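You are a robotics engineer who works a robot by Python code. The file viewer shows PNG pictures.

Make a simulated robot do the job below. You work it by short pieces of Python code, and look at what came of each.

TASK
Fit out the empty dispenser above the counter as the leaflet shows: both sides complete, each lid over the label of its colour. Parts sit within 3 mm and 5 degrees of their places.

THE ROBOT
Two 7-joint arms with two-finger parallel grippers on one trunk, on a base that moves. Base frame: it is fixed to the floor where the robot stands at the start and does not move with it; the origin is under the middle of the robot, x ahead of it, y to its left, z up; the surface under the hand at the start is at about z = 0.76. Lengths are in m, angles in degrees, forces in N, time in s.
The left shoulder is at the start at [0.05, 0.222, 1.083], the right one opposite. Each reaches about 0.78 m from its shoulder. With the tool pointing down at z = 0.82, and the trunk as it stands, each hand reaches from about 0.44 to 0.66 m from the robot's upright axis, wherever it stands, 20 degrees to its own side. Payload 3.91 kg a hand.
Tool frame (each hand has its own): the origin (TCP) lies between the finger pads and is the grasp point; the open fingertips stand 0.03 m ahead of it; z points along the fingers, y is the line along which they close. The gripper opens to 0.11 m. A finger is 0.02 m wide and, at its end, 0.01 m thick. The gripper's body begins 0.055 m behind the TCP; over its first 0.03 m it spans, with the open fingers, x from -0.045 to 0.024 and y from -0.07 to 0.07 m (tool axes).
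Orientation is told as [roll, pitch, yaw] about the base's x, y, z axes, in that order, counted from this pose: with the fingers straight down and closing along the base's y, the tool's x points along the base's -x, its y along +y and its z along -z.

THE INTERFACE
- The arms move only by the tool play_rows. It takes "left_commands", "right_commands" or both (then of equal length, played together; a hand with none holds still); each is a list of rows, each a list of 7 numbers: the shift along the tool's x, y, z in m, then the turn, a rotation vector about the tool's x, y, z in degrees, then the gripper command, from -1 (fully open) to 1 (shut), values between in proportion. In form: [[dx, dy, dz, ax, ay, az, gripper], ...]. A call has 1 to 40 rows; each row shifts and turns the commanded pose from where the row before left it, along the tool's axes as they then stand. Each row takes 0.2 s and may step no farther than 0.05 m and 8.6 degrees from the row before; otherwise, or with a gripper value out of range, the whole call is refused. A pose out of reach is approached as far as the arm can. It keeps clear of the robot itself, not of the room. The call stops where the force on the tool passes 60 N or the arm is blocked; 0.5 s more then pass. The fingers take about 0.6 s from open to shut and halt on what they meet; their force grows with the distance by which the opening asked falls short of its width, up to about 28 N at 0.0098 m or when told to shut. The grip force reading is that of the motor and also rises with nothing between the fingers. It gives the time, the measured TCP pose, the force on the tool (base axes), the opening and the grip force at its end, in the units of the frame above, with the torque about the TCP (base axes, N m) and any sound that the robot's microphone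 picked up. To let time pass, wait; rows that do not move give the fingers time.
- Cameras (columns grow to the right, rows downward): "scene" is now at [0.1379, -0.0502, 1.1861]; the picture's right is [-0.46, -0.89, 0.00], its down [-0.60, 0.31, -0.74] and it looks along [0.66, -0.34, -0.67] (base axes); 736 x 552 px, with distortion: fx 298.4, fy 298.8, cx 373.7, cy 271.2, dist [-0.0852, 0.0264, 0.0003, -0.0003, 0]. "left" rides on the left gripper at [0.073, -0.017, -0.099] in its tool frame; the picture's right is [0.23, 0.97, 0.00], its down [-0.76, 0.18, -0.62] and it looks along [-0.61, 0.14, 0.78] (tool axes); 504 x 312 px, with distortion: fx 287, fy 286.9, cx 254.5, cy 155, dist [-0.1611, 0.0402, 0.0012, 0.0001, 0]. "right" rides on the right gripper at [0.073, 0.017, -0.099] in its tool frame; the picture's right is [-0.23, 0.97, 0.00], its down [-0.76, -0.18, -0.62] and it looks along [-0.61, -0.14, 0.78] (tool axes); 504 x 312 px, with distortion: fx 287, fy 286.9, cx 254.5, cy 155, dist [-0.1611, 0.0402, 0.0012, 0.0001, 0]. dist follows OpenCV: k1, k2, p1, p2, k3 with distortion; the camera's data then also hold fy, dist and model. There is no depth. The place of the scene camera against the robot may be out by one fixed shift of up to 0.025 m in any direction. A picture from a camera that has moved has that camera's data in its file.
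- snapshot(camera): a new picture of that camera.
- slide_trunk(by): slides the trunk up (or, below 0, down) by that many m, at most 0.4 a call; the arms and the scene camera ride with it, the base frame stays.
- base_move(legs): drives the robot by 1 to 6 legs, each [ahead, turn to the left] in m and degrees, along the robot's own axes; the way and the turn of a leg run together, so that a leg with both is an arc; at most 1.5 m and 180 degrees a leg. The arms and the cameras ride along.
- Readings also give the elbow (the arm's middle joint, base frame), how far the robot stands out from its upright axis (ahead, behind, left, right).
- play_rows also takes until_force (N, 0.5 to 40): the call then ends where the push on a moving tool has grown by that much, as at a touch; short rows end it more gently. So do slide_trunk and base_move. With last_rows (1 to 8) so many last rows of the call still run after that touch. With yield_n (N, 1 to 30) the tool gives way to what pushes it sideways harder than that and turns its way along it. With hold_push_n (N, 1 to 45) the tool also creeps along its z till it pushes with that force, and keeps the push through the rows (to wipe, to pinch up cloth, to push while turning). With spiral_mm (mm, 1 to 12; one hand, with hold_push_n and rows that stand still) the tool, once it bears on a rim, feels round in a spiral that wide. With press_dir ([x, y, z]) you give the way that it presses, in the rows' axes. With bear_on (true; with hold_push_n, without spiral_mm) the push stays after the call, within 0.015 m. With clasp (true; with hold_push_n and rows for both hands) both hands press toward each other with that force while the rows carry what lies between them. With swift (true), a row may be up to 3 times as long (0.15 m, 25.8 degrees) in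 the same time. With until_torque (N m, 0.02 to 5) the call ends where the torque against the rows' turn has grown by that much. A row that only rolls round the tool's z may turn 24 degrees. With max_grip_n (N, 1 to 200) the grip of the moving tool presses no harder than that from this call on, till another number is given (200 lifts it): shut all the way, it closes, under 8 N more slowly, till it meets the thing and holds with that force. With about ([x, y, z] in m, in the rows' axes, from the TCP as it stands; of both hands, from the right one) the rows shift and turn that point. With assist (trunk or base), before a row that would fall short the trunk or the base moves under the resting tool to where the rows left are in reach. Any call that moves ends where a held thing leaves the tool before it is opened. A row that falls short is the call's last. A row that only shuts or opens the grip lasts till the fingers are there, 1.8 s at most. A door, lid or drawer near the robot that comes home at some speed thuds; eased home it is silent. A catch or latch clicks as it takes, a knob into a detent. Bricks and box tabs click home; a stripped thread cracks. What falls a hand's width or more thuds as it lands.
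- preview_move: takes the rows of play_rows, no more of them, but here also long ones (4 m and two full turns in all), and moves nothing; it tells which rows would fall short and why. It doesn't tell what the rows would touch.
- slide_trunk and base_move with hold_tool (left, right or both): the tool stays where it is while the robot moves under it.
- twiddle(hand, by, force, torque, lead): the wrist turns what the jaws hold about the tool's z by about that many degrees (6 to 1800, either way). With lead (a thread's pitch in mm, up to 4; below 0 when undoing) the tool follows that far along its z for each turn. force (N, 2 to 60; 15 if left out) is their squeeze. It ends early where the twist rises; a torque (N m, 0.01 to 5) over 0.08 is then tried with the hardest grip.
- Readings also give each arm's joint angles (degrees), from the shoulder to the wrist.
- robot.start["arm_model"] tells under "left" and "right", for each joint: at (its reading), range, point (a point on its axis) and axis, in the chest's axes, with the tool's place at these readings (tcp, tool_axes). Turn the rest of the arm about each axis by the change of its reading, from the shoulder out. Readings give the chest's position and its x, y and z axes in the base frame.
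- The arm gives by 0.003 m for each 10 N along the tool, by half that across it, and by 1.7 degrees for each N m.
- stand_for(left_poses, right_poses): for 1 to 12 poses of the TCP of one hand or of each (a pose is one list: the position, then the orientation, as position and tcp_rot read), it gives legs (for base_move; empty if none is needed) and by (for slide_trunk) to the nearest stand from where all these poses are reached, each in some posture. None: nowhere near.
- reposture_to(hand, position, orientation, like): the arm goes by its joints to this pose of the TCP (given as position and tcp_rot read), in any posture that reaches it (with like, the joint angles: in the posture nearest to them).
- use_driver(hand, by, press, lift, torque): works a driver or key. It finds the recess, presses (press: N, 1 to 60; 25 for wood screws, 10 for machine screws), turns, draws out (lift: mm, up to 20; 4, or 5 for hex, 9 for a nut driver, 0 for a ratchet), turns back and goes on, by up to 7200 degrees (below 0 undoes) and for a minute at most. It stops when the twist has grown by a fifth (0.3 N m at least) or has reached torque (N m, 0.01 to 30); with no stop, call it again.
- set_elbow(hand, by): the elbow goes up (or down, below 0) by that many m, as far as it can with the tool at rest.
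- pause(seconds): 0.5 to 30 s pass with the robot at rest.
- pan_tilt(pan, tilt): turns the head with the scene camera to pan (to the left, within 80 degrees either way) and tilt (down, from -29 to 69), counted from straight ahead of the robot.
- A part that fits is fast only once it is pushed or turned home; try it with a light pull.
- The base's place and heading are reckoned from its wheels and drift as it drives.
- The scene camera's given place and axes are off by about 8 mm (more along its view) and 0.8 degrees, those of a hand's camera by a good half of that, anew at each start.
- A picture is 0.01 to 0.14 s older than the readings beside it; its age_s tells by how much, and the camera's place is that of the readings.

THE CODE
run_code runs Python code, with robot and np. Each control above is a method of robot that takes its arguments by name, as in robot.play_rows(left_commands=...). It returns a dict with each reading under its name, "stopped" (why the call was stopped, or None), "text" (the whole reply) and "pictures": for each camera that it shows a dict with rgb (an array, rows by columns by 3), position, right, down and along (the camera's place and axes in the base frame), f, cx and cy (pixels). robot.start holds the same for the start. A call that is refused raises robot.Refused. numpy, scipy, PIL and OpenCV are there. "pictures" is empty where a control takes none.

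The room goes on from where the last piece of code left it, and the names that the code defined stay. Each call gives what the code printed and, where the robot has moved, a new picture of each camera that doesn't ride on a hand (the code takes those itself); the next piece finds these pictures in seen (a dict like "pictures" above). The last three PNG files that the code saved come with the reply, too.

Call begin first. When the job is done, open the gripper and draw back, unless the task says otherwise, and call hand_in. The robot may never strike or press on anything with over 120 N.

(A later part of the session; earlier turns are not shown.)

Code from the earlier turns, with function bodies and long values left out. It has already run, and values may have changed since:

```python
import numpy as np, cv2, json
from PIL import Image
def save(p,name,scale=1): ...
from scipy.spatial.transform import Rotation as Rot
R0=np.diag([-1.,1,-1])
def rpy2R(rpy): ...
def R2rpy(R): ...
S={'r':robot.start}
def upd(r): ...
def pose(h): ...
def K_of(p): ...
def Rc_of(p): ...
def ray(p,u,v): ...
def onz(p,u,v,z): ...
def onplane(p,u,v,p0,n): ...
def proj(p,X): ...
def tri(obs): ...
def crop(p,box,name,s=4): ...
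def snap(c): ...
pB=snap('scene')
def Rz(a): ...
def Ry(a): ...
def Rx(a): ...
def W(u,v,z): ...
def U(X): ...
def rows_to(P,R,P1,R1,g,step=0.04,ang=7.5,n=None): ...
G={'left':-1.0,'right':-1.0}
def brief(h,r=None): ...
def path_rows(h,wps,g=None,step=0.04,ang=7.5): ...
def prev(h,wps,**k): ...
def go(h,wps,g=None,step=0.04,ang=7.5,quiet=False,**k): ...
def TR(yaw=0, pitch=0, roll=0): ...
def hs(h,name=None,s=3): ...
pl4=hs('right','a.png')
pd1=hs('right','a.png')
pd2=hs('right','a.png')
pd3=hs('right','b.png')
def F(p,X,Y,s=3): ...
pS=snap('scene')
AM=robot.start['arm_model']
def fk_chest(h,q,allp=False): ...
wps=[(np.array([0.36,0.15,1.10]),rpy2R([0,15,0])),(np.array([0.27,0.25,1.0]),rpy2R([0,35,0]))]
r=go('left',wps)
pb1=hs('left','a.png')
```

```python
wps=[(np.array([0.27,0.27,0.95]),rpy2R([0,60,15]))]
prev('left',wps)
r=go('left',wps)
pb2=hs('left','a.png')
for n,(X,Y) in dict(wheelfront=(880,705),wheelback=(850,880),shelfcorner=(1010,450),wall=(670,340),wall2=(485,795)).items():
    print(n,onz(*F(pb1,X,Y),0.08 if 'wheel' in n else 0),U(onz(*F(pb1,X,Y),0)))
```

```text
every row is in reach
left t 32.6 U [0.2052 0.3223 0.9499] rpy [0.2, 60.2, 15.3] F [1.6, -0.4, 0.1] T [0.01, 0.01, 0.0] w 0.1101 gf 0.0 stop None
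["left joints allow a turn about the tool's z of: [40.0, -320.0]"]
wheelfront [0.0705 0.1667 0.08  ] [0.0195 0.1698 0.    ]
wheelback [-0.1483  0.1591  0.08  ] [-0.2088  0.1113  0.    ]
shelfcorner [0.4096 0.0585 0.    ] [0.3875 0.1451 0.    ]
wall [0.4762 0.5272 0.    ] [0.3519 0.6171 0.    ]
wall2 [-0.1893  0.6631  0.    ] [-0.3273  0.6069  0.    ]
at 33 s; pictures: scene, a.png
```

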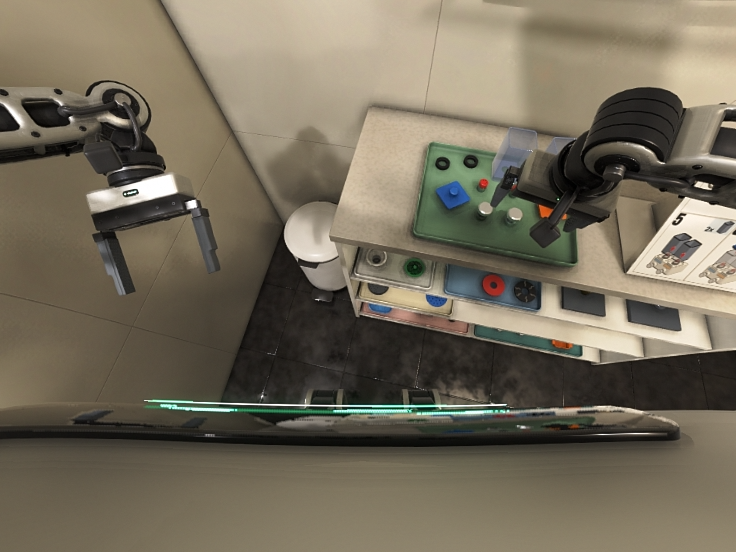

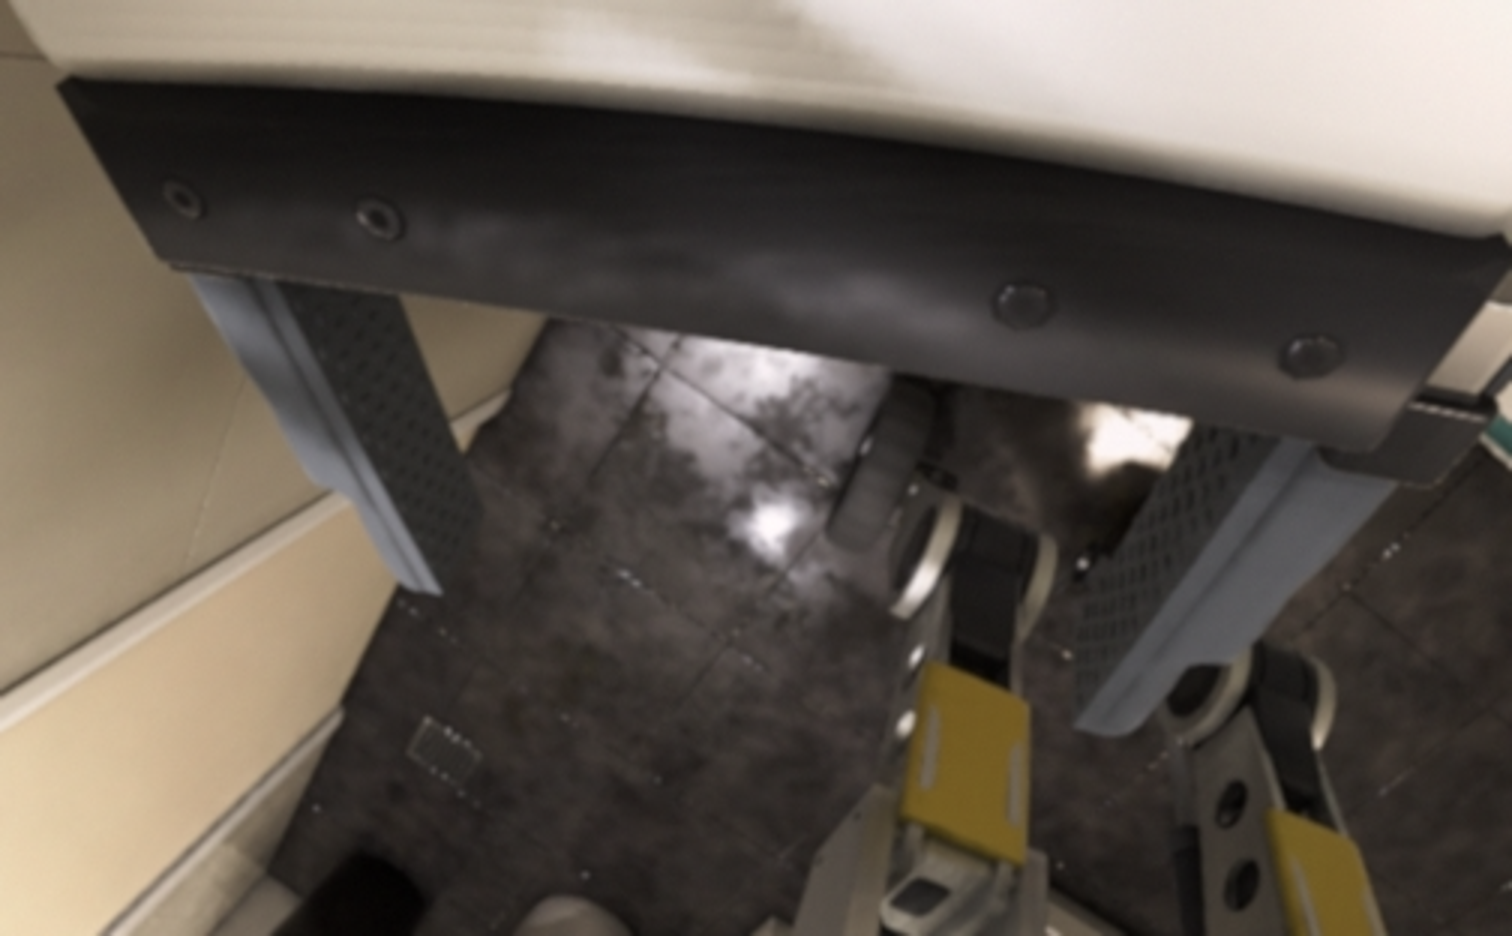

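```python
from scipy.optimize import least_squares
import time
def _rot(a,th):
    Kx=np.array([[0,-a[2],a[1]],[a[2],0,-a[0]],[-a[1],a[0],0]]); return np.eye(3)+np.sin(th)*Kx+(1-np.cos(th))*Kx@Kx
AX={h:[np.array(a)/np.linalg.norm(a) for a in AM[h]['axis']] for h in AM}
def fkJ(h,q):
    m=AM[h]; R=np.eye(3); t=np.zeros(3); pts=[];axs=[]
    for i in range(7):
        a=AX[h][i]; p=np.array(m['point'][i]); pts.append(R@p+t); axs.append(R@a)
        Ri=_rot(a,np.radians(q[i]-m['at'][i])); t=t+R@(p-Ri@p); R=R@Ri
    P=R@np.array(m['tcp'])+t; Rt=R@np.array(m['tool_axes']).T
    pts=np.array(pts);axs=np.array(axs)
    J=np.vstack([np.cross(axs,P-pts).T,axs.T]); return P,Rt,J,pts
def ik(h,P1,R1,q0,it=60):
    lo,hi=np.array(AM[h]['range']).T; q=np.array(q0,float)
    for k in range(it):
        P,Rt,J,pts=fkJ(h,q)
        e=np.r_[P1-P,0.3*cv2.Rodrigues(R1@Rt.T)[0][:,0]]; J=J.copy(); J[3:]*=0.3
        Jp=J.T@np.linalg.inv(J@J.T+1e-4*np.eye(6))
        g=(1/(q-lo+3)**2-1/(hi-q+3)**2)*30
        dq=np.degrees(Jp@e)+(np.eye(7)-Jp@J)@np.clip(g*30,-5,5)*(k<it-10)
        dq*=min(1,20/ (np.abs(dq).max()+1e-9)); q=np.clip(q+dq,lo,hi)
    P,Rt,J,pts=fkJ(h,q); err=np.linalg.norm(np.r_[P1-P,0.3*cv2.Rodrigues(R1@Rt.T)[0][:,0]])
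    return q,err,np.minimum(q-lo,hi-q).min(),pts
def TU(yaw=0,pitch=0,roll=0): return Rz(yaw)@Ry(pitch)@Rx(roll)@R0
tasks=[('btnR',(0.635,-0.785,0.965),TU(0,5),1.23),('btnL',(0.66,-0.708,0.965),TU(0,5),1.23),('ringR',(0.712,-0.785,1.0),TU(0,-20),1.23),('lidR',(0.71,-0.785,1.15),TU(0,-20),1.23),
('ring1',(0.59,-0.026,0.79),TU(30,-20),1.1),('blue',(0.51,-0.057,0.80),TU(35,-20),1.1),('tank1',(0.60,-0.17,0.85),TU(-10,-20),1.1),('tank2',(0.60,-0.26,0.85),TU(15,-20),1.1)]
t0=time.time()
for th in [30,45,60,75,90]:
  for bv in [-0.35,-0.42,-0.49]:
    out=[]
    for n,P,Rr,zc in tasks:
        Pc=Rz(-th)@(np.array(P)-np.array([0.06,bv,zc])); Rc=Rz(-th)@Rr
        best=None
        for q0 in [[55,64,-79,110,-129,81,-93],[70,84,-52,57,-107,80,-150],[60,60,0,60,0,-60,0]]:
            q,err,mg,pts=ik('right',Pc,Rc,q0,40)
            sc=mg if err<0.002 else -err*1000
            if best is None or sc>best[0]: best=(sc,q)
        out.append('%s %d/%d'%(n,best[0],best[1][3]))
    print(th,bv,out)
print(time.time()-t0)
```

```text
30 -0.35 ['btnR 12/63', 'btnL 10/68', 'ringR 23/66', 'lidR 14/64', 'ring1 14/31', 'blue 28/70', 'tank1 25/75', 'tank2 31/99']
30 -0.42 ['btnR 12/76', 'btnL 16/76', 'ringR 21/78', 'lidR 12/76', 'ring1 -80/2', 'blue 10/40', 'tank1 26/53', 'tank2 31/86']
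30 -0.49 ['btnR 18/84', 'btnL 27/81', 'ringR 23/86', 'lidR 18/84', 'ring1 -142/4', 'blue -101/21', 'tank1 -14/21', 'tank2 33/69']
45 -0.35 ['btnR 1/66', 'btnL 4/74', 'ringR 16/68', 'lidR -5/66', 'ring1 40/64', 'blue 36/88', 'tank1 22/94', 'tank2 29/114']
45 -0.42 ['btnR 4/80', 'btnL 11/84', 'ringR 15/82', 'lidR 1/80', 'ring1 24/31', 'blue 36/68', 'tank1 23/77', 'tank2 29/103']
45 -0.49 ['btnR 12/90', 'btnL 24/90', 'ringR 19/92', 'lidR 14/90', 'ring1 -44/6', 'blue 17/35', 'tank1 26/54', 'tank2 29/89']
60 -0.35 ['btnR 0/58', 'btnL -10/71', 'ringR 29/61', 'lidR 0/59', 'ring1 39/84', 'blue 34/104', 'tank1 21/108', 'tank2 18/125']
60 -0.42 ['btnR -6/76', 'btnL 3/83', 'ringR 10/79', 'lidR -35/77', 'ring1 41/64', 'blue 35/87', 'tank1 21/95', 'tank2 27/116']
60 -0.49 ['btnR 4/89', 'btnL 15/92', 'ringR 8/91', 'lidR 6/89', 'ring1 27/29', 'blue 38/66', 'tank1 22/77', 'tank2 29/104']
75 -0.35 ['btnR 10/39', 'btnL -3/59', 'ringR 10/42', 'lidR 23/39', 'ring1 40/99', 'blue 26/117', 'tank1 23/120', 'tank2 11/132']
75 -0.42 ['btnR 20/65', 'btnL -25/76', 'ringR 13/67', 'lidR 10/65', 'ring1 41/83', 'blue 36/103', 'tank1 24/108', 'tank2 17/126']
75 -0.49 ['btnR -16/81', 'btnL 5/88', 'ringR 19/83', 'lidR -16/82', 'ring1 43/62', 'blue 36/86', 'tank1 21/94', 'tank2 27/116']
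90 -0.35 ['btnR -71/21', 'btnL 0/33', 'ringR -189/2', 'lidR -29/2', 'ring1 34/109', 'blue 16/127', 'tank1 17/126', 'tank2 7/134']
90 -0.42 ['btnR 3/42', 'btnL 16/61', 'ringR 2/45', 'lidR 24/42', 'ring1 46/96', 'blue 28/115', 'tank1 26/117', 'tank2 13/130']
90 -0.49 ['btnR -5/66', 'btnL 19/77', 'ringR 16/69', 'lidR 19/67', 'ring1 45/79', 'blue 40/100', 'tank1 31/105', 'tank2 20/123']
9.92954158782959
at 33 s; pictures: none, as the robot has not moved
```

```python
for th,bv in [(45,-0.43),(55,-0.46)]:
  for q0 in [[55,64,-79,110,-129,81,-93],[55,64,-79,110,51,-81,87],[40,100,-30,70,90,-80,20]]:
    print(th,bv,q0)
    for n,P,Rr,zc in tasks:
        Pc=Rz(-th)@(np.array(P)-np.array([0.06,bv,zc])); Rc=Rz(-th)@Rr
        q,err,mg,pts=ik('right',Pc,Rc,q0,60)
        print('  ',n,np.round(q),round(err,4),round(mg),'elbow',Rz(th)@pts[3]+[0.06,bv,zc])
```

```text
45 -0.43 [55, 64, -79, 110, -129, 81, -93]
   btnR [  63.  113.  -92.   82.  -73.   69. -170.] 0.0 2 elbow [ 0.3904 -0.8125  1.2742]
   btnL [  52.  106.  -79.   85.  -75.   70. -158.] 0.0 14 elbow [ 0.4259 -0.7909  1.2712]
   ringR [  64.  116.  -89.   84.  -81.   49. -166.] 0.0 6 elbow [ 0.3784 -0.8177  1.2792]
   lidR [  67.  119.  -63.   82.  -84.   77. -168.] 0.0 4 elbow [ 0.3615 -0.823   1.2895]
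   ring1 [  75.   -4.  -84.   21. -116.   64. -134.] 0.0 19 elbow [ 0.4247 -0.3192  1.0278]
   blue [  75.   12.  -90.   65. -121.   73. -112.] 0.0 35 elbow [ 0.483  -0.378   1.0247]
   tank1 [  82.   28.  -90.   75. -115.   89.  -76.] 0.0 26 elbow [ 0.5284 -0.4455  1.0606]
   tank2 [  74.   50.  -83.  101. -121.   84.  -98.] 0.0 31 elbow [ 0.5458 -0.5647  1.0474]
45 -0.43 [55, 64, -79, 110, 51, -81, 87]
   btnR [ 49. 113. -86.  82. 113. -64.   8.] 0.0 34 elbow [ 0.3998 -0.8029  1.2945]
   btnL [ 48. 106. -77.  85. 106. -69.  21.] 0.0 41 elbow [ 0.4275 -0.7889  1.2759]
   ringR [ 53. 116. -85.  84. 105. -44.  12.] 0.0 31 elbow [ 0.3856 -0.8097  1.2985]
   lidR [ 63. 120. -63.  82.  99. -75.  11.] 0.0 27 elbow [ 0.36   -0.8211  1.2998]
   ring1 [ 74.  -5. -74.  21.  54. -66.  45.] 0.0 18 elbow [ 0.4224 -0.3195  1.0217]
   blue [ 70.  11. -80.  65.  52. -78.  65.] 0.0 34 elbow [ 0.4766 -0.3813  1.0015]
   tank1 [ 78.  27. -84.  75.  60. -92. 102.] 0.0 23 elbow [ 0.526  -0.4467  1.0439]
   tank2 [ 71.  50. -78. 101.  58. -86.  81.] 0.0 29 elbow [ 0.5433 -0.5653  1.0351]
45 -0.43 [40, 100, -30, 70, 90, -80, 20]
   btnR [ 46. 113. -85.  82. 115. -63.   7.] 0.0 34 elbow [ 0.4024 -0.8002  1.2992]
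   btnL [ 40. 107. -71.  85. 109. -66.  21.] 0.0 40 elbow [ 0.4311 -0.784   1.2858]
   ringR [ 51. 116. -84.  84. 107. -43.  12.] 0.0 31 elbow [ 0.3872 -0.8079  1.3023]
   lidR [ 57. 122. -62.  82. 103. -72.  11.] 0.0 25 elbow [ 0.3584 -0.8171  1.3156]
   ring1 [ 71.  -6. -59.  21.  39. -68.  43.] 0.0 17 elbow [ 0.4176 -0.3189  1.0135]
   blue [ 62.   9. -66.  65.  40. -84.  60.] 0.0 31 elbow [ 0.4609 -0.3828  0.9697]
   tank1 [ 71.  26. -72.  75.  51. -97.  98.] 0.0 18 elbow [ 0.5185 -0.4465  1.0156]
   tank2 [ 59.  47. -62. 101.  51. -93.  76.] 0.0 22 elbow [ 0.5318 -0.5636  0.9961]
55 -0.46 [55, 64, -79, 110, -129, 81, -93]
   btnR [  70.  126. -102.   86.  -74.   68. -170.] 0.0 2 elbow [ 0.3927 -0.8143  1.2788]
   btnL [  60.  118.  -93.   90.  -72.   65. -158.] 0.0 14 elbow [ 0.4347 -0.7883  1.2901]
   ringR [  69.  128.  -98.   88.  -81.   47. -166.] 0.0 6 elbow [ 0.3814 -0.8175  1.287 ]
   lidR [  76.  131.  -71.   86.  -86.   80. -168.] 0.0 4 elbow [ 0.3635 -0.8257  1.279 ]
   ring1 [  75.   11.  -84.   36. -117.   67. -125.] 0.0 34 elbow [ 0.4652 -0.3333  1.0246]
   blue [  74.   22.  -88.   70. -122.   75. -108.] 0.0 40 elbow [ 0.5032 -0.3754  1.0247]
   tank1 [  81.   38.  -89.   80. -115.   90.  -72.] 0.0 25 elbow [ 0.5486 -0.4452  1.0612]
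   tank2 [  71.   61.  -79.  106. -121.   85.  -94.] 0.0 30 elbow [ 0.5643 -0.5634  1.0502]
55 -0.46 [55, 64, -79, 110, 51, -81, 87]
   btnR [ 52. 124. -99.  86. 119. -58.   6.] 0.0 23 elbow [ 0.4142 -0.7926  1.3184]
   btnL [ 49. 118. -89.  90. 113. -61.  20.] 0.0 29 elbow [ 0.4425 -0.7774  1.3084]
   ringR [ 54. 127. -95.  88. 112. -38.  10.] 0.0 20 elbow [ 0.3987 -0.7985  1.3252]
   lidR [ 72. 132. -71.  86.  98. -77.  12.] 0.0 15 elbow [ 0.361  -0.8235  1.2936]
   ring1 [ 72.  10. -74.  36.  53. -70.  53.] 0.0 33 elbow [ 0.4613 -0.3345  1.0123]
   blue [ 69.  21. -79.  70.  52. -79.  69.] 0.0 36 elbow [ 0.4974 -0.379   1.0025]
   tank1 [ 77.  38. -83.  80.  61. -93. 106.] 0.0 22 elbow [ 0.5467 -0.4465  1.0471]
   tank2 [ 68.  60. -75. 106.  58. -86.  85.] 0.0 29 elbow [ 0.5628 -0.564   1.0421]
55 -0.46 [40, 100, -30, 70, 90, -80, 20]
   btnR [ 53. 124. -99.  86. 118. -59.   6.] 0.0 23 elbow [ 0.4132 -0.7937  1.3169]
   btnL [ 47. 118. -88.  90. 115. -60.  19.] 0.0 29 elbow [ 0.4443 -0.7747  1.3122]
   ringR [ 57. 127. -96.  88. 109. -40.  11.] 0.0 20 elbow [ 0.395  -0.8029  1.3182]
   lidR [ 71. 133. -71.  86.  99. -76.  12.] 0.0 14 elbow [ 0.3604 -0.8227  1.2979]
   ring1 [ 66.   8. -55.  36.  36. -74.  48.] 0.0 31 elbow [ 0.4496 -0.3336  0.992 ]
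   blue [ 60.  18. -62.  70.  40. -86.  63.] 0.0 29 elbow [ 0.4793 -0.3817  0.9647]
   tank1 [ 70.  37. -71.  80.  53. -98. 103.] 0.0 17 elbow [ 0.54   -0.4471  1.0189]
   tank2 [ 53.  57. -56. 106.  52. -93.  80.] 0.0 22 elbow [ 0.5521 -0.5639  1.0026]
at 33 s; pictures: none, as the robot has not moved
```

```python
r=go('right',[(np.array([0.33,-0.22,1.13]),rpy2R([0,-15,0]))])
print(r['right_joint angles'],r['right_elbow'])
q=np.array(r['right_joint angles']); ql=q.copy(); ql[4]+=180; ql[5]*=-1; ql[6]+=180
print(ql)
r=upd(robot.reposture_to(hand='right',position=[0.33,-0.22,1.13],orientation=[0,-15,0],like=list(map(float,ql))))
print(r['text'])
```

```text
right t 34.3 U [ 0.3686 -0.1423  1.1282] rpy [0.0, -15.0, -0.2] F [-0.1, 1.0, 0.4] T [0.01, -0.01, 0.0] w 0.1101 gf 0.0 stop None
["right joints allow a turn about the tool's z of: [280.0, -60.0]"]
[80.8, 62.9, -59.1, 138.7, -90.3, 104.0, -107.0] [0.1973, -0.4793, 1.22]
[  80.8   62.9  -59.1  138.7   89.7 -104.    73. ]
t: 39.4
left_position: [0.2691, 0.2706, 0.9501]
left_tcp_rot: [0.4, 60.0, 15.2]
left_wrist_force: [-0.7, 0.4, 0.0]
left_torque: [0.0, 0.01, 0.02]
left_grip_width: 0.1101
left_finger_force: 0.0
left_joint angles: [72.5, 57.1, -102.5, 92.8, -55.6, 103.2, -131.4]
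left_elbow: [0.2191, 0.4613, 1.1776]
right_position: [0.3295, -0.2199, 1.1302]
right_tcp_rot: [0.1, -15.3, -0.3]
right_wrist_force: [-1.2, -0.3, 0.5]
right_torque: [0.0, 0.03, 0.0]
right_grip_width: 0.1101
right_finger_force: 0.1
right_joint angles: [79.3, 63.2, -57.5, 139.0, 89.2, -104.4, 72.7]
right_elbow: [0.1993, -0.4772, 1.2173]
trunk travel left (down, up): [-0.475, 0.007]
robot x, y, heading: [-0.001, -0.0034, -0.0]
stands out: [0.481, 0.293, 0.528, 0.545]
chest position: [0.0007, -0.0008, 1.2354]
chest axes: [[1.0, 0.0, 0.0], [0.0, 1.0, 0.0], [0.0, 0.0, 1.0]]
head pan, tilt: [0.0, 68.7]
at 39 s; pictures: scene
```

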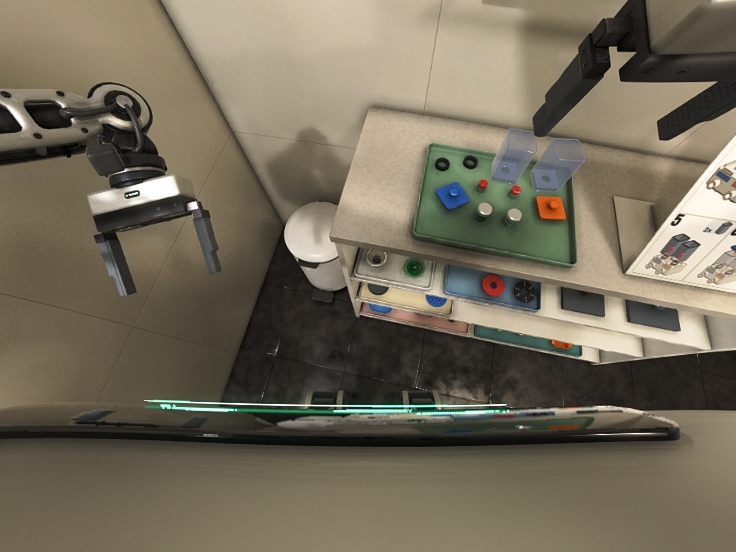

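```python
r=go('left',[(np.array([0.33,0.13,1.05]),rpy2R([0,-20,-20]))])
print(r['left_joint angles'],r['left_elbow'],r['stands out'])
r=upd(robot.set_elbow(hand='left',by=-0.2))
print(r['text'])
```

```text
left t 42.3 U [0.295  0.1985 1.0503] rpy [-0.1, -20.2, -19.8] F [-0.2, 0.6, -0.5] T [-0.02, 0.01, 0.0] w 0.1101 gf 0.0 stop None
["left joints allow a turn about the tool's z of: [70.0, -290.0]"]
[90.5, 51.0, -91.5, 141.7, -109.8, 82.5, -107.6] [0.2548, 0.4406, 1.2352] [0.37, 0.293, 0.5, 0.544]
t: 44.0
left_position: [0.3314, 0.1309, 1.0492]
left_tcp_rot: [-0.3, -20.0, -19.7]
left_wrist_force: [0.5, 0.1, -0.5]
left_torque: [0.04, -0.01, 0.04]
left_grip_width: 0.1101
left_finger_force: 0.1
left_joint angles: [44.4, 36.8, -44.1, 141.5, -123.8, 114.9, -124.3]
left_elbow: [0.2336, 0.3885, 1.0655]
left hand out of reach, approached as far as the arm can: row 1
right_position: [0.3299, -0.2199, 1.13]
right_tcp_rot: [0.1, -15.3, -0.2]
right_wrist_force: [0.2, 0.7, -0.5]
right_torque: [-0.02, 0.01, 0.0]
right_grip_width: 0.1101
right_finger_force: 0.1
right_joint angles: [79.9, 63.2, -57.8, 138.8, 89.5, -104.4, 72.6]
right_elbow: [0.1969, -0.4807, 1.2162]
trunk travel left (down, up): [-0.475, 0.007]
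robot x, y, heading: [-0.001, -0.0034, -0.0]
stands out: [0.371, 0.293, 0.461, 0.545]
chest position: [0.0009, 0.0002, 1.233]
chest axes: [[1.0, 0.0, -0.0001], [0.0, 1.0, 0.0001], [0.0001, -0.0001, 1.0]]
head pan, tilt: [0.0, 68.7]
at 44 s; pictures: scene
```

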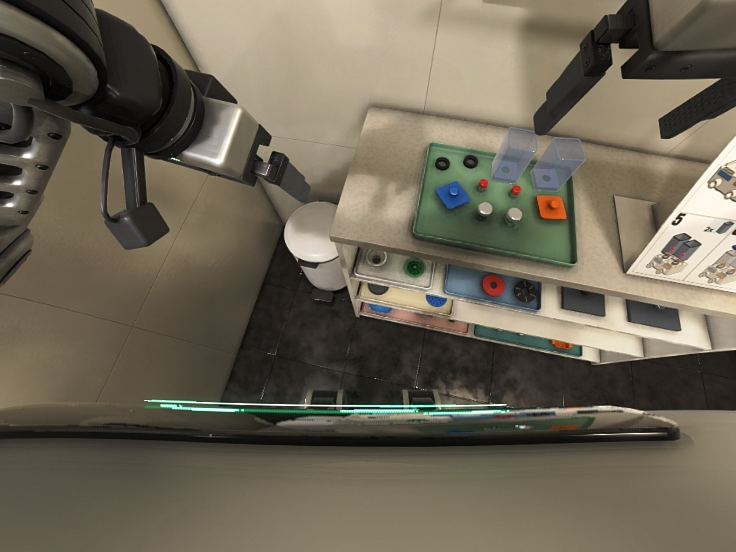

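```python
r=upd(robot.base_move(legs=[[0,85]])); print(r['text'])
r=upd(robot.pan_tilt(pan=80,tilt=25)); pa=snap('scene'); save(pa,'a.png',2)
r=upd(robot.pan_tilt(pan=-80,tilt=45))
```

```text
t: 48.1
left_position: [-0.1007, 0.3412, 1.0496]
left_tcp_rot: [-0.2, -20.2, 65.2]
left_wrist_force: [0.2, 0.0, -0.7]
left_torque: [0.0, 0.03, -0.04]
left_grip_width: 0.1101
left_finger_force: 0.0
left_joint angles: [44.6, 37.1, -44.2, 141.6, -123.7, 114.8, -124.2]
left_elbow: [-0.3674, 0.2674, 1.0673]
right_position: [0.2479, 0.3083, 1.1291]
right_tcp_rot: [0.2, -15.0, 85.0]
right_wrist_force: [0.7, 0.0, 0.3]
right_torque: [0.0, -0.02, -0.01]
right_grip_width: 0.1101
right_finger_force: 0.1
right_joint angles: [79.9, 63.1, -57.8, 138.5, 89.7, -104.4, 72.1]
right_elbow: [0.4978, 0.1574, 1.2155]
trunk travel left (down, up): [-0.474, 0.008]
robot x, y, heading: [0.0019, 0.0003, 85.2]
stands out: [0.371, 0.293, 0.462, 0.545]
chest position: [0.001, 0.0003, 1.2331]
chest axes: [[0.0889, 0.996, 0.0], [-0.996, 0.0889, 0.0001], [0.0001, -0.0001, 1.0]]
head pan, tilt: [0.0, 68.7]
at 53 s; pictures: scene, a.png
```

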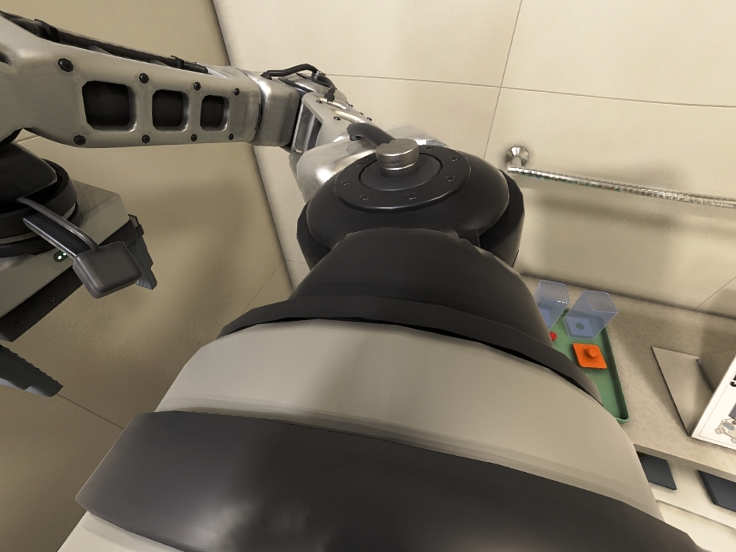

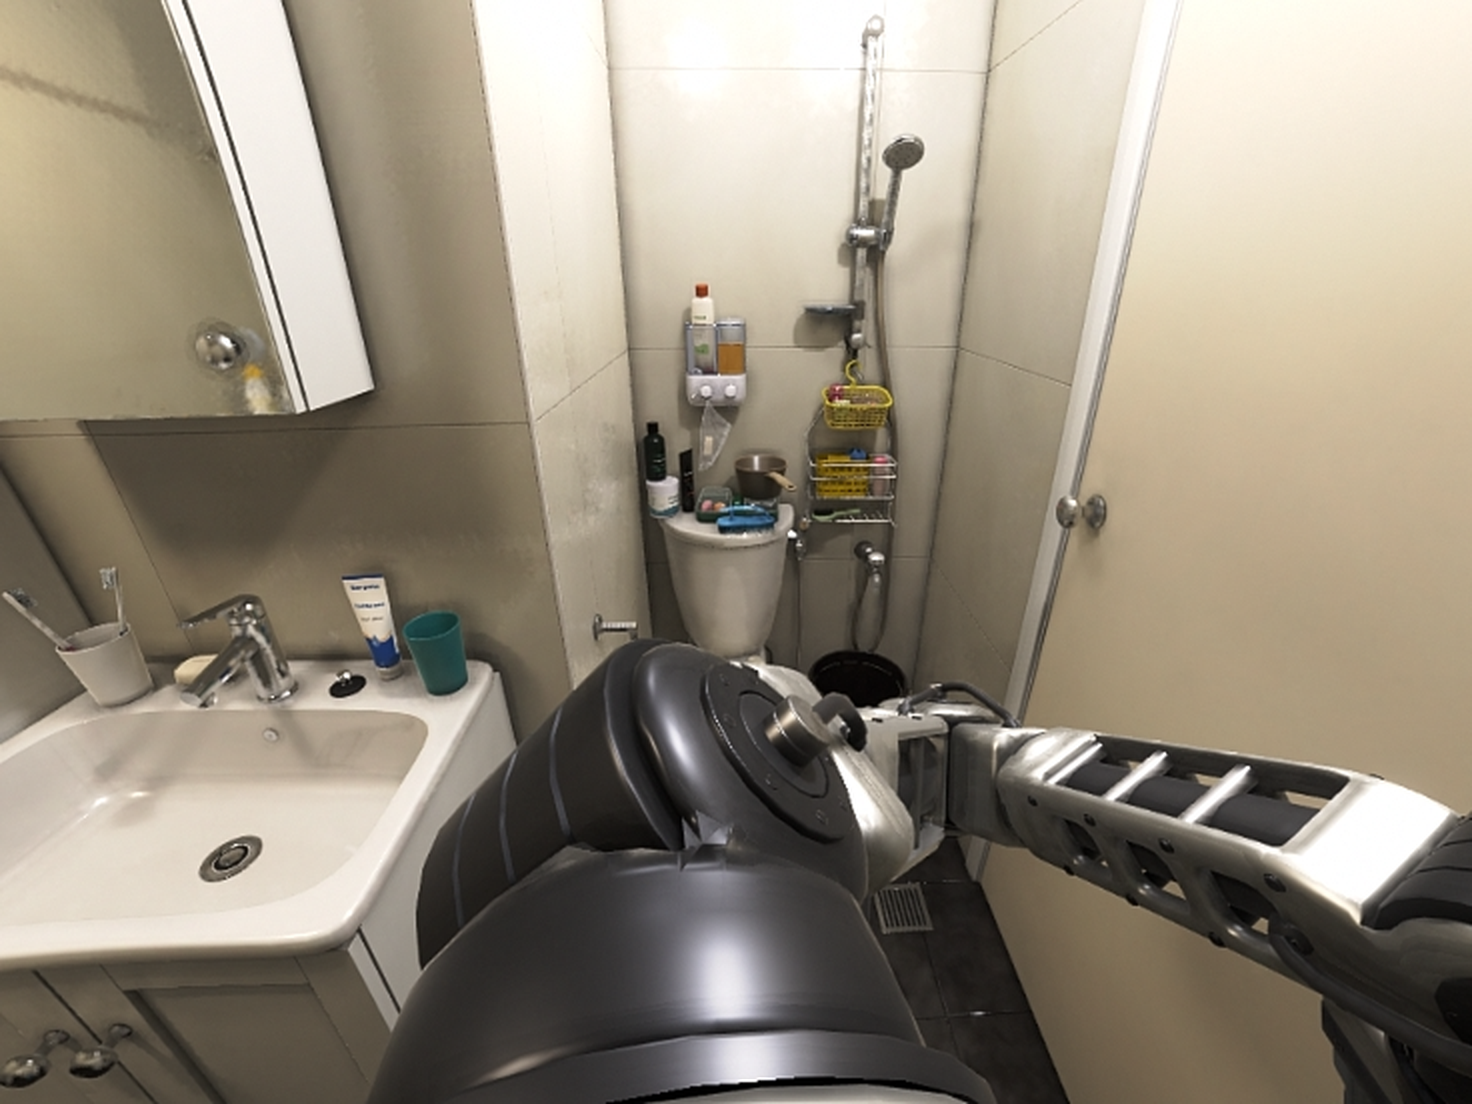

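```python
print(U(onz(pa,345/2,945/2,0.82)),U(onz(pa,0,970/2,0.82)))
r=upd(robot.base_move(legs=[[-0.375,0]])); print(r['stopped'],r['robot x, y, heading'])
if not r['stopped']:
    r=upd(robot.base_move(legs=[[0,-52.5]])); print(r['text'])
    print(U(r['chest position']))
r=upd(robot.pan_tilt(pan=-35,tilt=40))
```

```text
[-0.4575 -0.3078  0.82  ] [-0.4524 -0.5983  0.82  ]
None [-0.0324, -0.3711, 84.7]
t: 58.4
left_position: [0.1779, -0.0891, 1.0496]
left_tcp_rot: [-0.2, -20.0, 12.2]
left_wrist_force: [0.5, 0.5, -0.2]
left_torque: [-0.01, 0.0, -0.01]
left_grip_width: 0.1101
left_finger_force: 0.0
left_joint angles: [44.6, 37.1, -44.3, 141.6, -123.7, 114.8, -124.2]
left_elbow: [-0.0425, 0.0804, 1.0686]
right_position: [0.3637, -0.3869, 1.1298]
right_tcp_rot: [0.1, -14.9, 31.9]
right_wrist_force: [0.8, 0.4, 0.6]
right_torque: [0.03, -0.03, 0.01]
right_grip_width: 0.1101
right_finger_force: 0.1
right_joint angles: [79.8, 63.1, -57.8, 138.5, 89.7, -104.4, 72.1]
right_elbow: [0.3901, -0.6759, 1.2193]
trunk travel left (down, up): [-0.474, 0.008]
robot x, y, heading: [-0.0348, -0.3768, 32.1]
stands out: [0.371, 0.293, 0.463, 0.544]
chest position: [-0.0338, -0.3738, 1.2339]
chest axes: [[0.8487, 0.5288, -0.0001], [-0.5288, 0.8487, -0.0003], [-0.0001, 0.0003, 1.0]]
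head pan, tilt: [-79.9, 45.1]
[ 0.0473 -0.3723  1.2339]
at 60 s; pictures: scene
```

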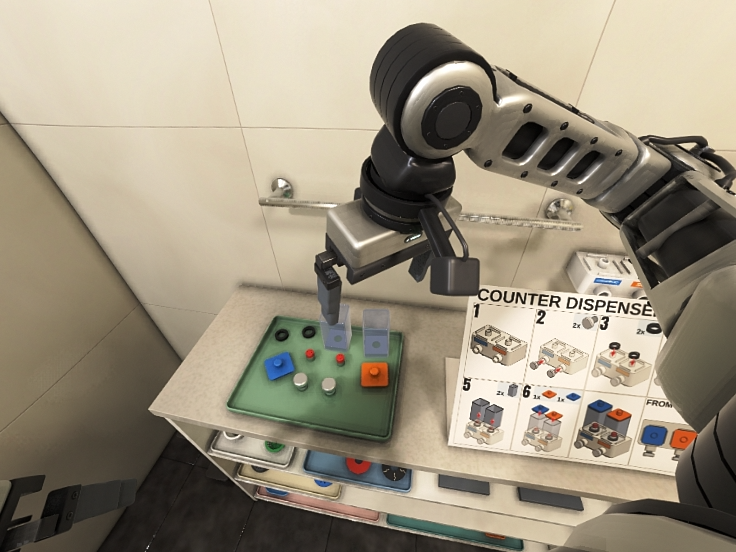

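```python
def hs(h,name=None,s=3):
    p=snap(h); P,R=pose(h); p['P']=P; p['R']=R; p['w']=S['r'][h+'_grip_width']
    if name:
        im=Image.fromarray(p['rgb'][::-1,::-1]); im=im.resize((im.width*s,im.height*s),Image.BICUBIC); im.save(name)
    return p
def armU(h='right'):
    r=S['r']; P,Rt,J,pts=fkJ(h,r[h+'_joint angles']); C=np.array(r['chest axes']).T
    return np.array([U(C@x+r['chest position']) for x in pts])
def seg_dist(a,b,c,d,n=25):
    A=a+(b-a)*np.linspace(0,1,n)[:,None]; B=c+(d-c)*np.linspace(0,1,60)[:,None]
    return np.sqrt(((A[:,None]-B[None])**2).sum(-1)).min()
LT=(np.array([0.56,-0.42,1.02]),np.array([0.56,-0.83,1.02])); LL=(np.array([0.56,-0.42,1.02]),np.array([0.40,-0.42,0.76])); RAIL=(np.array([0.69,0,1.07]),np.array([0.69,-0.62,1.07]))
def clear(h='right'):
    a=armU(h); o={}
    for n,s in dict(top=LT,side=LL,rail=RAIL).items():
        o[n]=round(min(seg_dist(a[1],a[3],*s),seg_dist(a[3],a[5],*s)),3)
    print('  q',S['r'][h+'_joint angles'],'elbow',a[3],'axis clearance',o)
TV=[]
for wp in [(W(0.42,-0.19,0.97),TR(10,-15)),(W(0.45,-0.16,0.90),TR(0,-20))]:
    r=go('right',[wp]); clear(); TV.append(hs('right','abc'[len(TV)]+'.png'))
p=TV[-1]; print(p['R'].T@(p['position']-p['P']), p['R'].T@Rc_of(p))
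p=TV[0]; print(p['R'].T@(p['position']-p['P']), p['R'].T@Rc_of(p))
```

```text
right t 61.5 U [ 0.4204 -0.1873  0.9707] rpy [-0.2, -15.0, -2.4] F [0.5, -0.4, 0.7] T [0.02, -0.02, -0.03] w 0.1101 gf 0.0 stop None
["right joints allow a turn about the tool's z of: [70.0, -300.0]"]
  q [64.0, 35.1, -77.1, 117.4, 56.1, -102.9, 110.5] elbow [ 0.5119 -0.4465  1.1262] axis clearance {'top': np.float64(0.117), 'side': np.float64(0.12), 'rail': np.float64(0.187)}
right t 62.6 U [ 0.4495 -0.161   0.9003] rpy [0.1, -20.0, -12.3] F [0.3, 0.7, -0.6] T [-0.03, -0.02, 0.01] w 0.1101 gf 0.0 stop None
["right joints allow a turn about the tool's z of: [110.0, -310.0]"]
  q [59.4, 29.5, -82.5, 102.5, 44.3, -96.5, 115.3] elbow [ 0.4949 -0.4279  1.0996] axis clearance {'top': np.float64(0.103), 'side': np.float64(0.103), 'rail': np.float64(0.197)}
[ 0.0722  0.0167 -0.0987] [[-0.2267 -0.7612 -0.6077]
 [ 0.974  -0.176  -0.1429]
 [ 0.0019 -0.6243  0.7812]]
[ 0.0728  0.0148 -0.0985] [[-0.2275 -0.7622 -0.606 ]
 [ 0.9738 -0.1779 -0.1419]
 [ 0.0004 -0.6224  0.7827]]
at 63 s; pictures: scene, a.png, b.png
```

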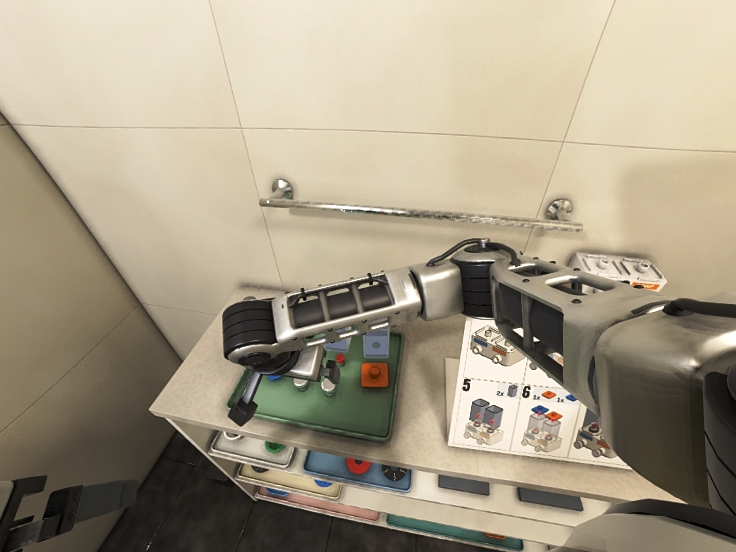

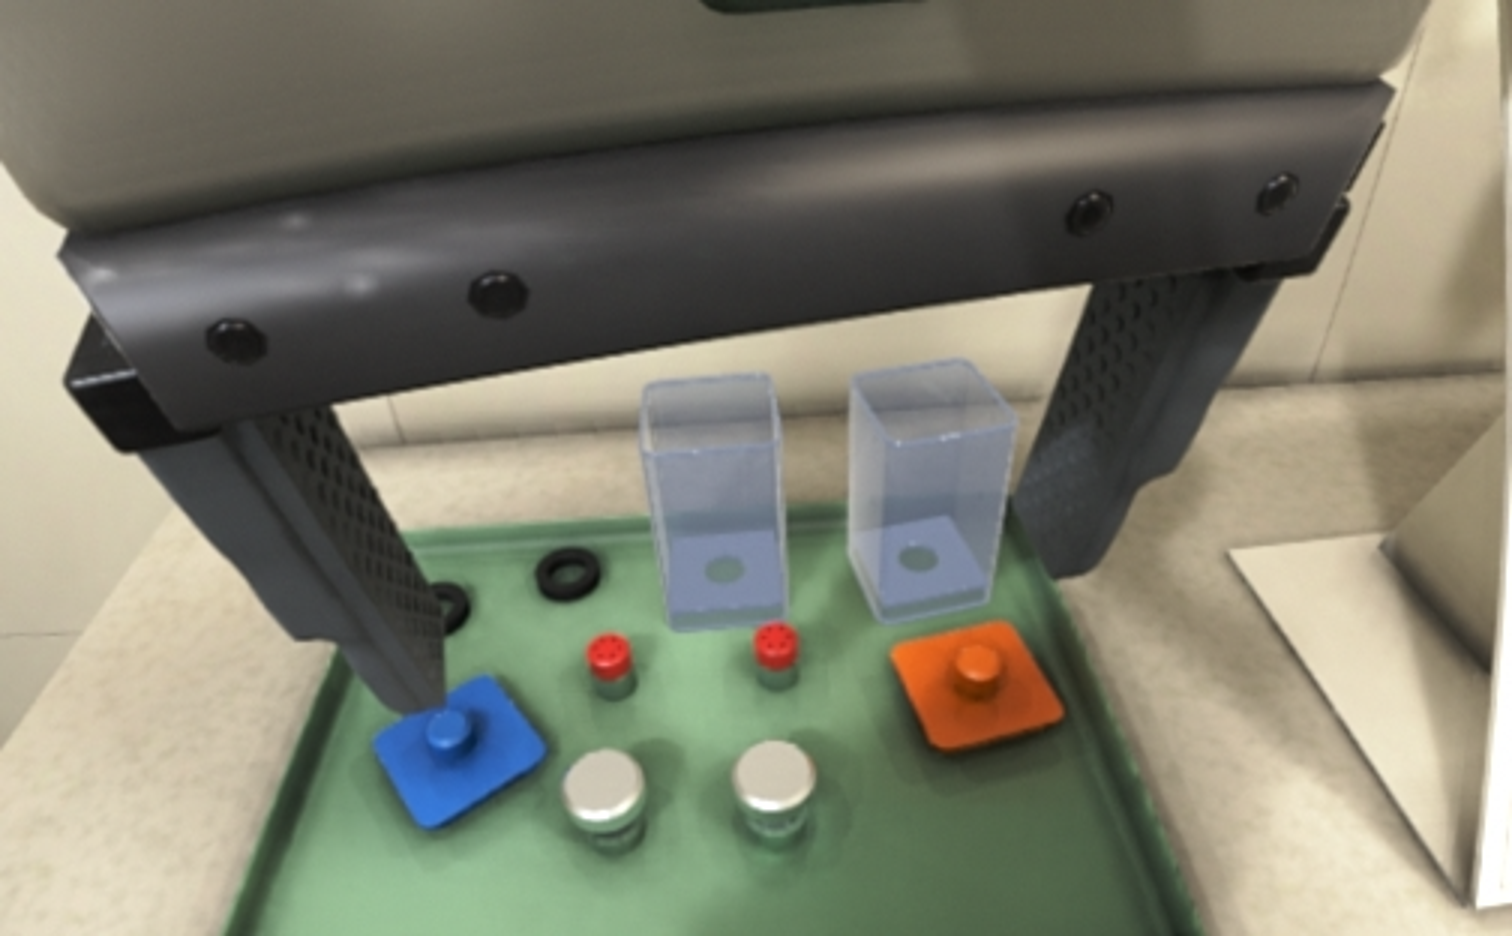

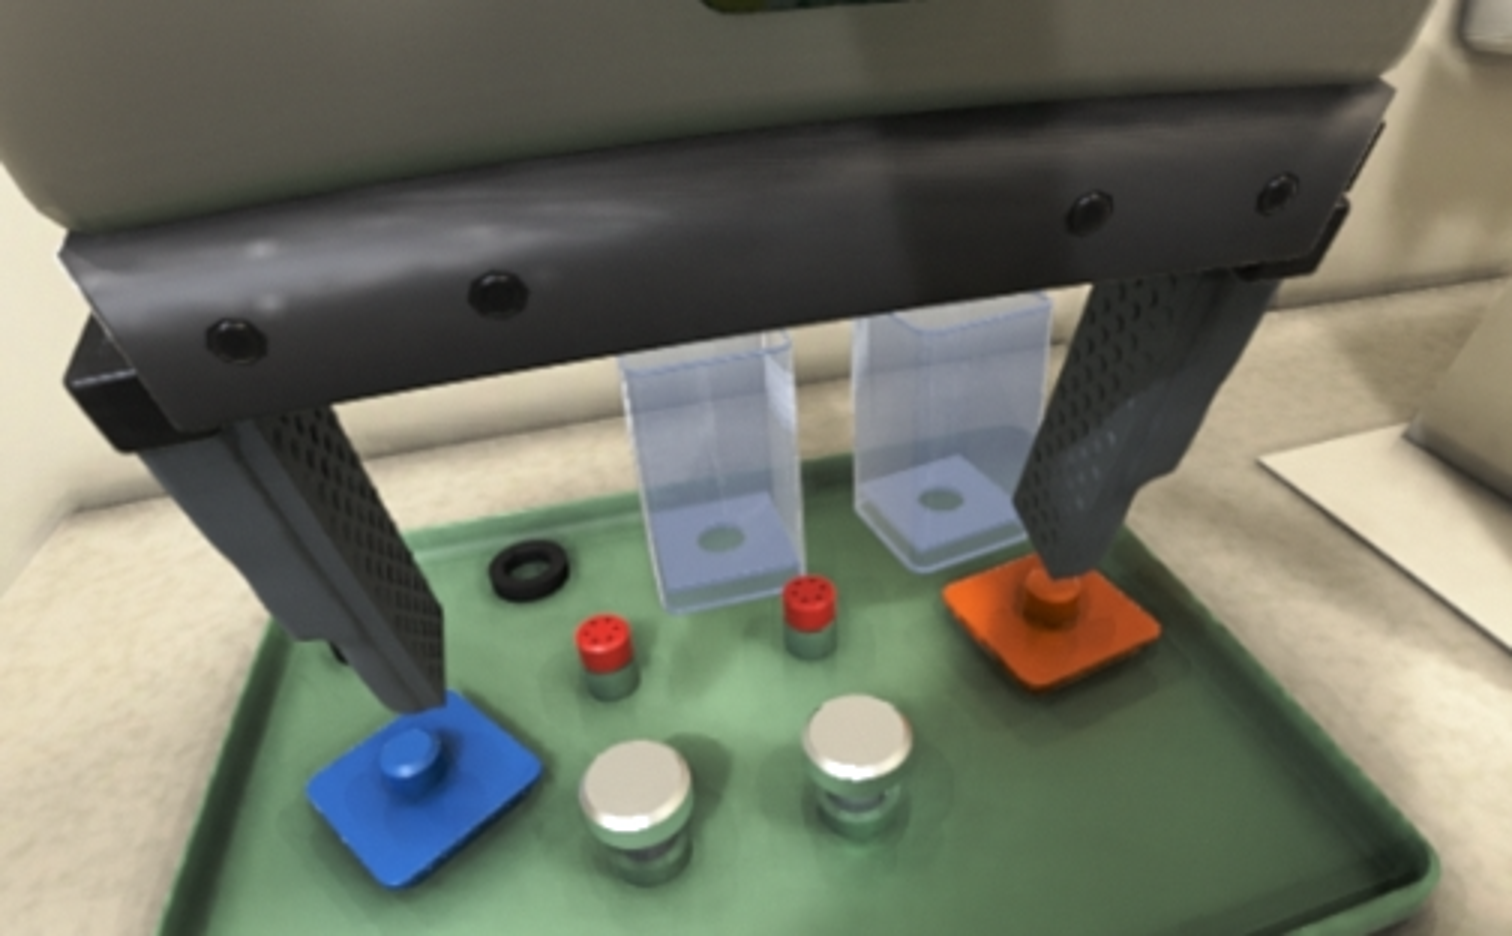

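```python
r=upd(robot.set_elbow(hand='right',by=0.15)); print(r['stopped'],[l for l in r['text'].split('\n') if 'reach' in l]); clear()
for i in range(5):
    r=upd(robot.pause(seconds=0.7)); p=hs('right')
    print(r['t'],r['right_position'],r['right_tcp_rot'],r['chest position'],r['right_wrist_force'],p['R'].T@(p['position']-p['P']))
```

```text
None []
  q [95.7, 20.5, -127.5, 102.9, 69.6, -67.1, 134.3] elbow [ 0.5043 -0.363   1.2487] axis clearance {'top': np.float64(0.232), 'side': np.float64(0.232), 'rail': np.float64(0.255)}
65.0 [0.4043, -0.2539, 0.9003] [0.1, -20.2, -12.2] [-0.0339, -0.3749, 1.2328] [0.8, -0.5, 0.7] [ 0.0719  0.0167 -0.099 ]
65.7 [0.4043, -0.254, 0.9003] [0.1, -20.2, -12.2] [-0.0339, -0.3749, 1.2328] [-0.3, -0.5, 0.1] [ 0.0719  0.0167 -0.099 ]
66.4 [0.4043, -0.2539, 0.9003] [0.1, -20.2, -12.2] [-0.0339, -0.3749, 1.2328] [-0.1, 0.7, 0.6] [ 0.0719  0.0166 -0.099 ]
67.1 [0.4043, -0.2539, 0.9003] [0.1, -20.2, -12.2] [-0.0339, -0.3749, 1.2328] [0.3, 0.2, 0.2] [ 0.0719  0.0167 -0.099 ]
67.8 [0.4043, -0.2539, 0.9003] [0.1, -20.2, -12.2] [-0.0339, -0.3749, 1.2328] [0.5, -0.3, -0.1] [ 0.0719  0.0167 -0.099 ]
at 68 s; pictures: scene
```

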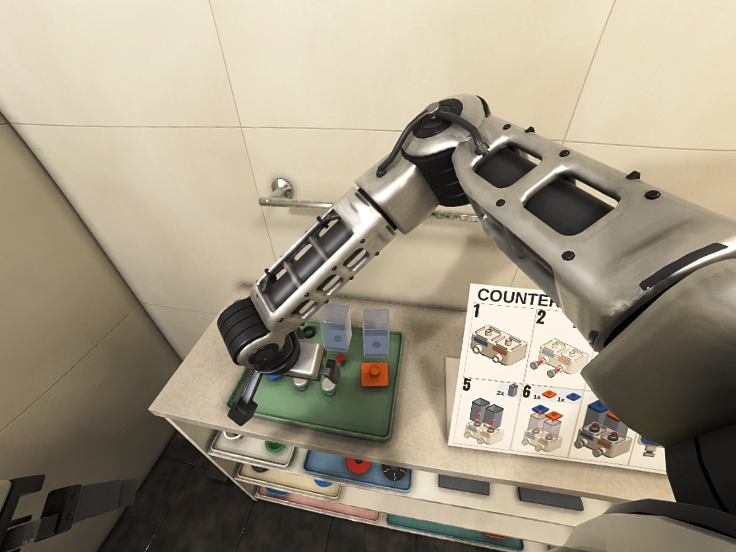

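```python
def view(wp,h='right',name=None,quiet=True):
    r=go(h,[wp] if isinstance(wp,tuple) else wp,quiet=quiet)
    upd(robot.pause(seconds=0.5)); 
    return hs(h,name)
_go=go
def go(h,wps,g=None,step=0.04,ang=7.5,quiet=False,**k):
    if g is not None: G[h]=g
    rows=path_rows(h,wps,g,step,ang)
    for i in range(0,len(rows),40):
        r=upd(robot.play_rows(**{h+'_commands':rows[i:i+40]},**k))
        if r['stopped']: break
    if not quiet: brief(h)
    extra(r); return r
def extra(r):
    ex=[l for l in r['text'].split('\n') if not any(l.startswith(s) for s in ['t:','left_','right_','trunk travel','robot x','stands out','chest ','head pan']) and 'joints allow' not in l]
    if ex: print(ex)
def clear(h='right'):
    a=armU(h); o={}
    for n,s in dict(top=LT,side=LL,rail=RAIL).items():
        o[n]=round(float(min(seg_dist(a[1],a[3],*s),seg_dist(a[3],a[5],*s))),3)
    print('  q',S['r'][h+'_joint angles'],'elbow',np.round(a[3],3),o); return min(o.values())
TV=[hs('right')]
for wp in [(W(0.46,-0.19,0.87),TR(30,-20)),(W(0.49,-0.22,0.90),TR(60,-15)),(W(0.50,-0.15,0.93),TR(20,5)),(W(0.47,-0.12,0.90),TR(-25,-10))]:
    TV.append(view(wp)); 
    if clear()<0.12: break
def sheet(ps,name,cols=2,s=1.5):
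    ims=[cv2.resize(p['rgb'][::-1,::-1],None,fx=s,fy=s,interpolation=cv2.INTER_CUBIC) for p in ps]
    while len(ims)%cols: ims.append(np.zeros_like(ims[0]))
    Image.fromarray(np.vstack([np.hstack(ims[i:i+cols]) for i in range(0,len(ims),cols)])).save(name)
sheet(TV[1:],'a.png')
```

```text
q [88.4, 33.6, -126.1, 110.2, 50.9, -60.6, 108.7] elbow [ 0.528 -0.426  1.212] {'top': 0.167, 'side': 0.167, 'rail': 0.215}
  q [93.0, 48.2, -124.1, 112.2, 64.1, -51.0, 59.0] elbow [ 0.537 -0.501  1.232] {'top': 0.152, 'side': 0.152, 'rail': 0.207}
  q [90.4, 31.3, -112.5, 83.8, 98.1, -69.2, 74.2] elbow [ 0.525 -0.413  1.226] {'top': 0.197, 'side': 0.197, 'rail': 0.18}
  q [90.9, 18.3, -120.1, 83.3, 87.0, -67.9, 136.0] elbow [ 0.499 -0.352  1.226] {'top': 0.223, 'side': 0.223, 'rail': 0.236}
at 76 s; pictures: scene, a.png
```

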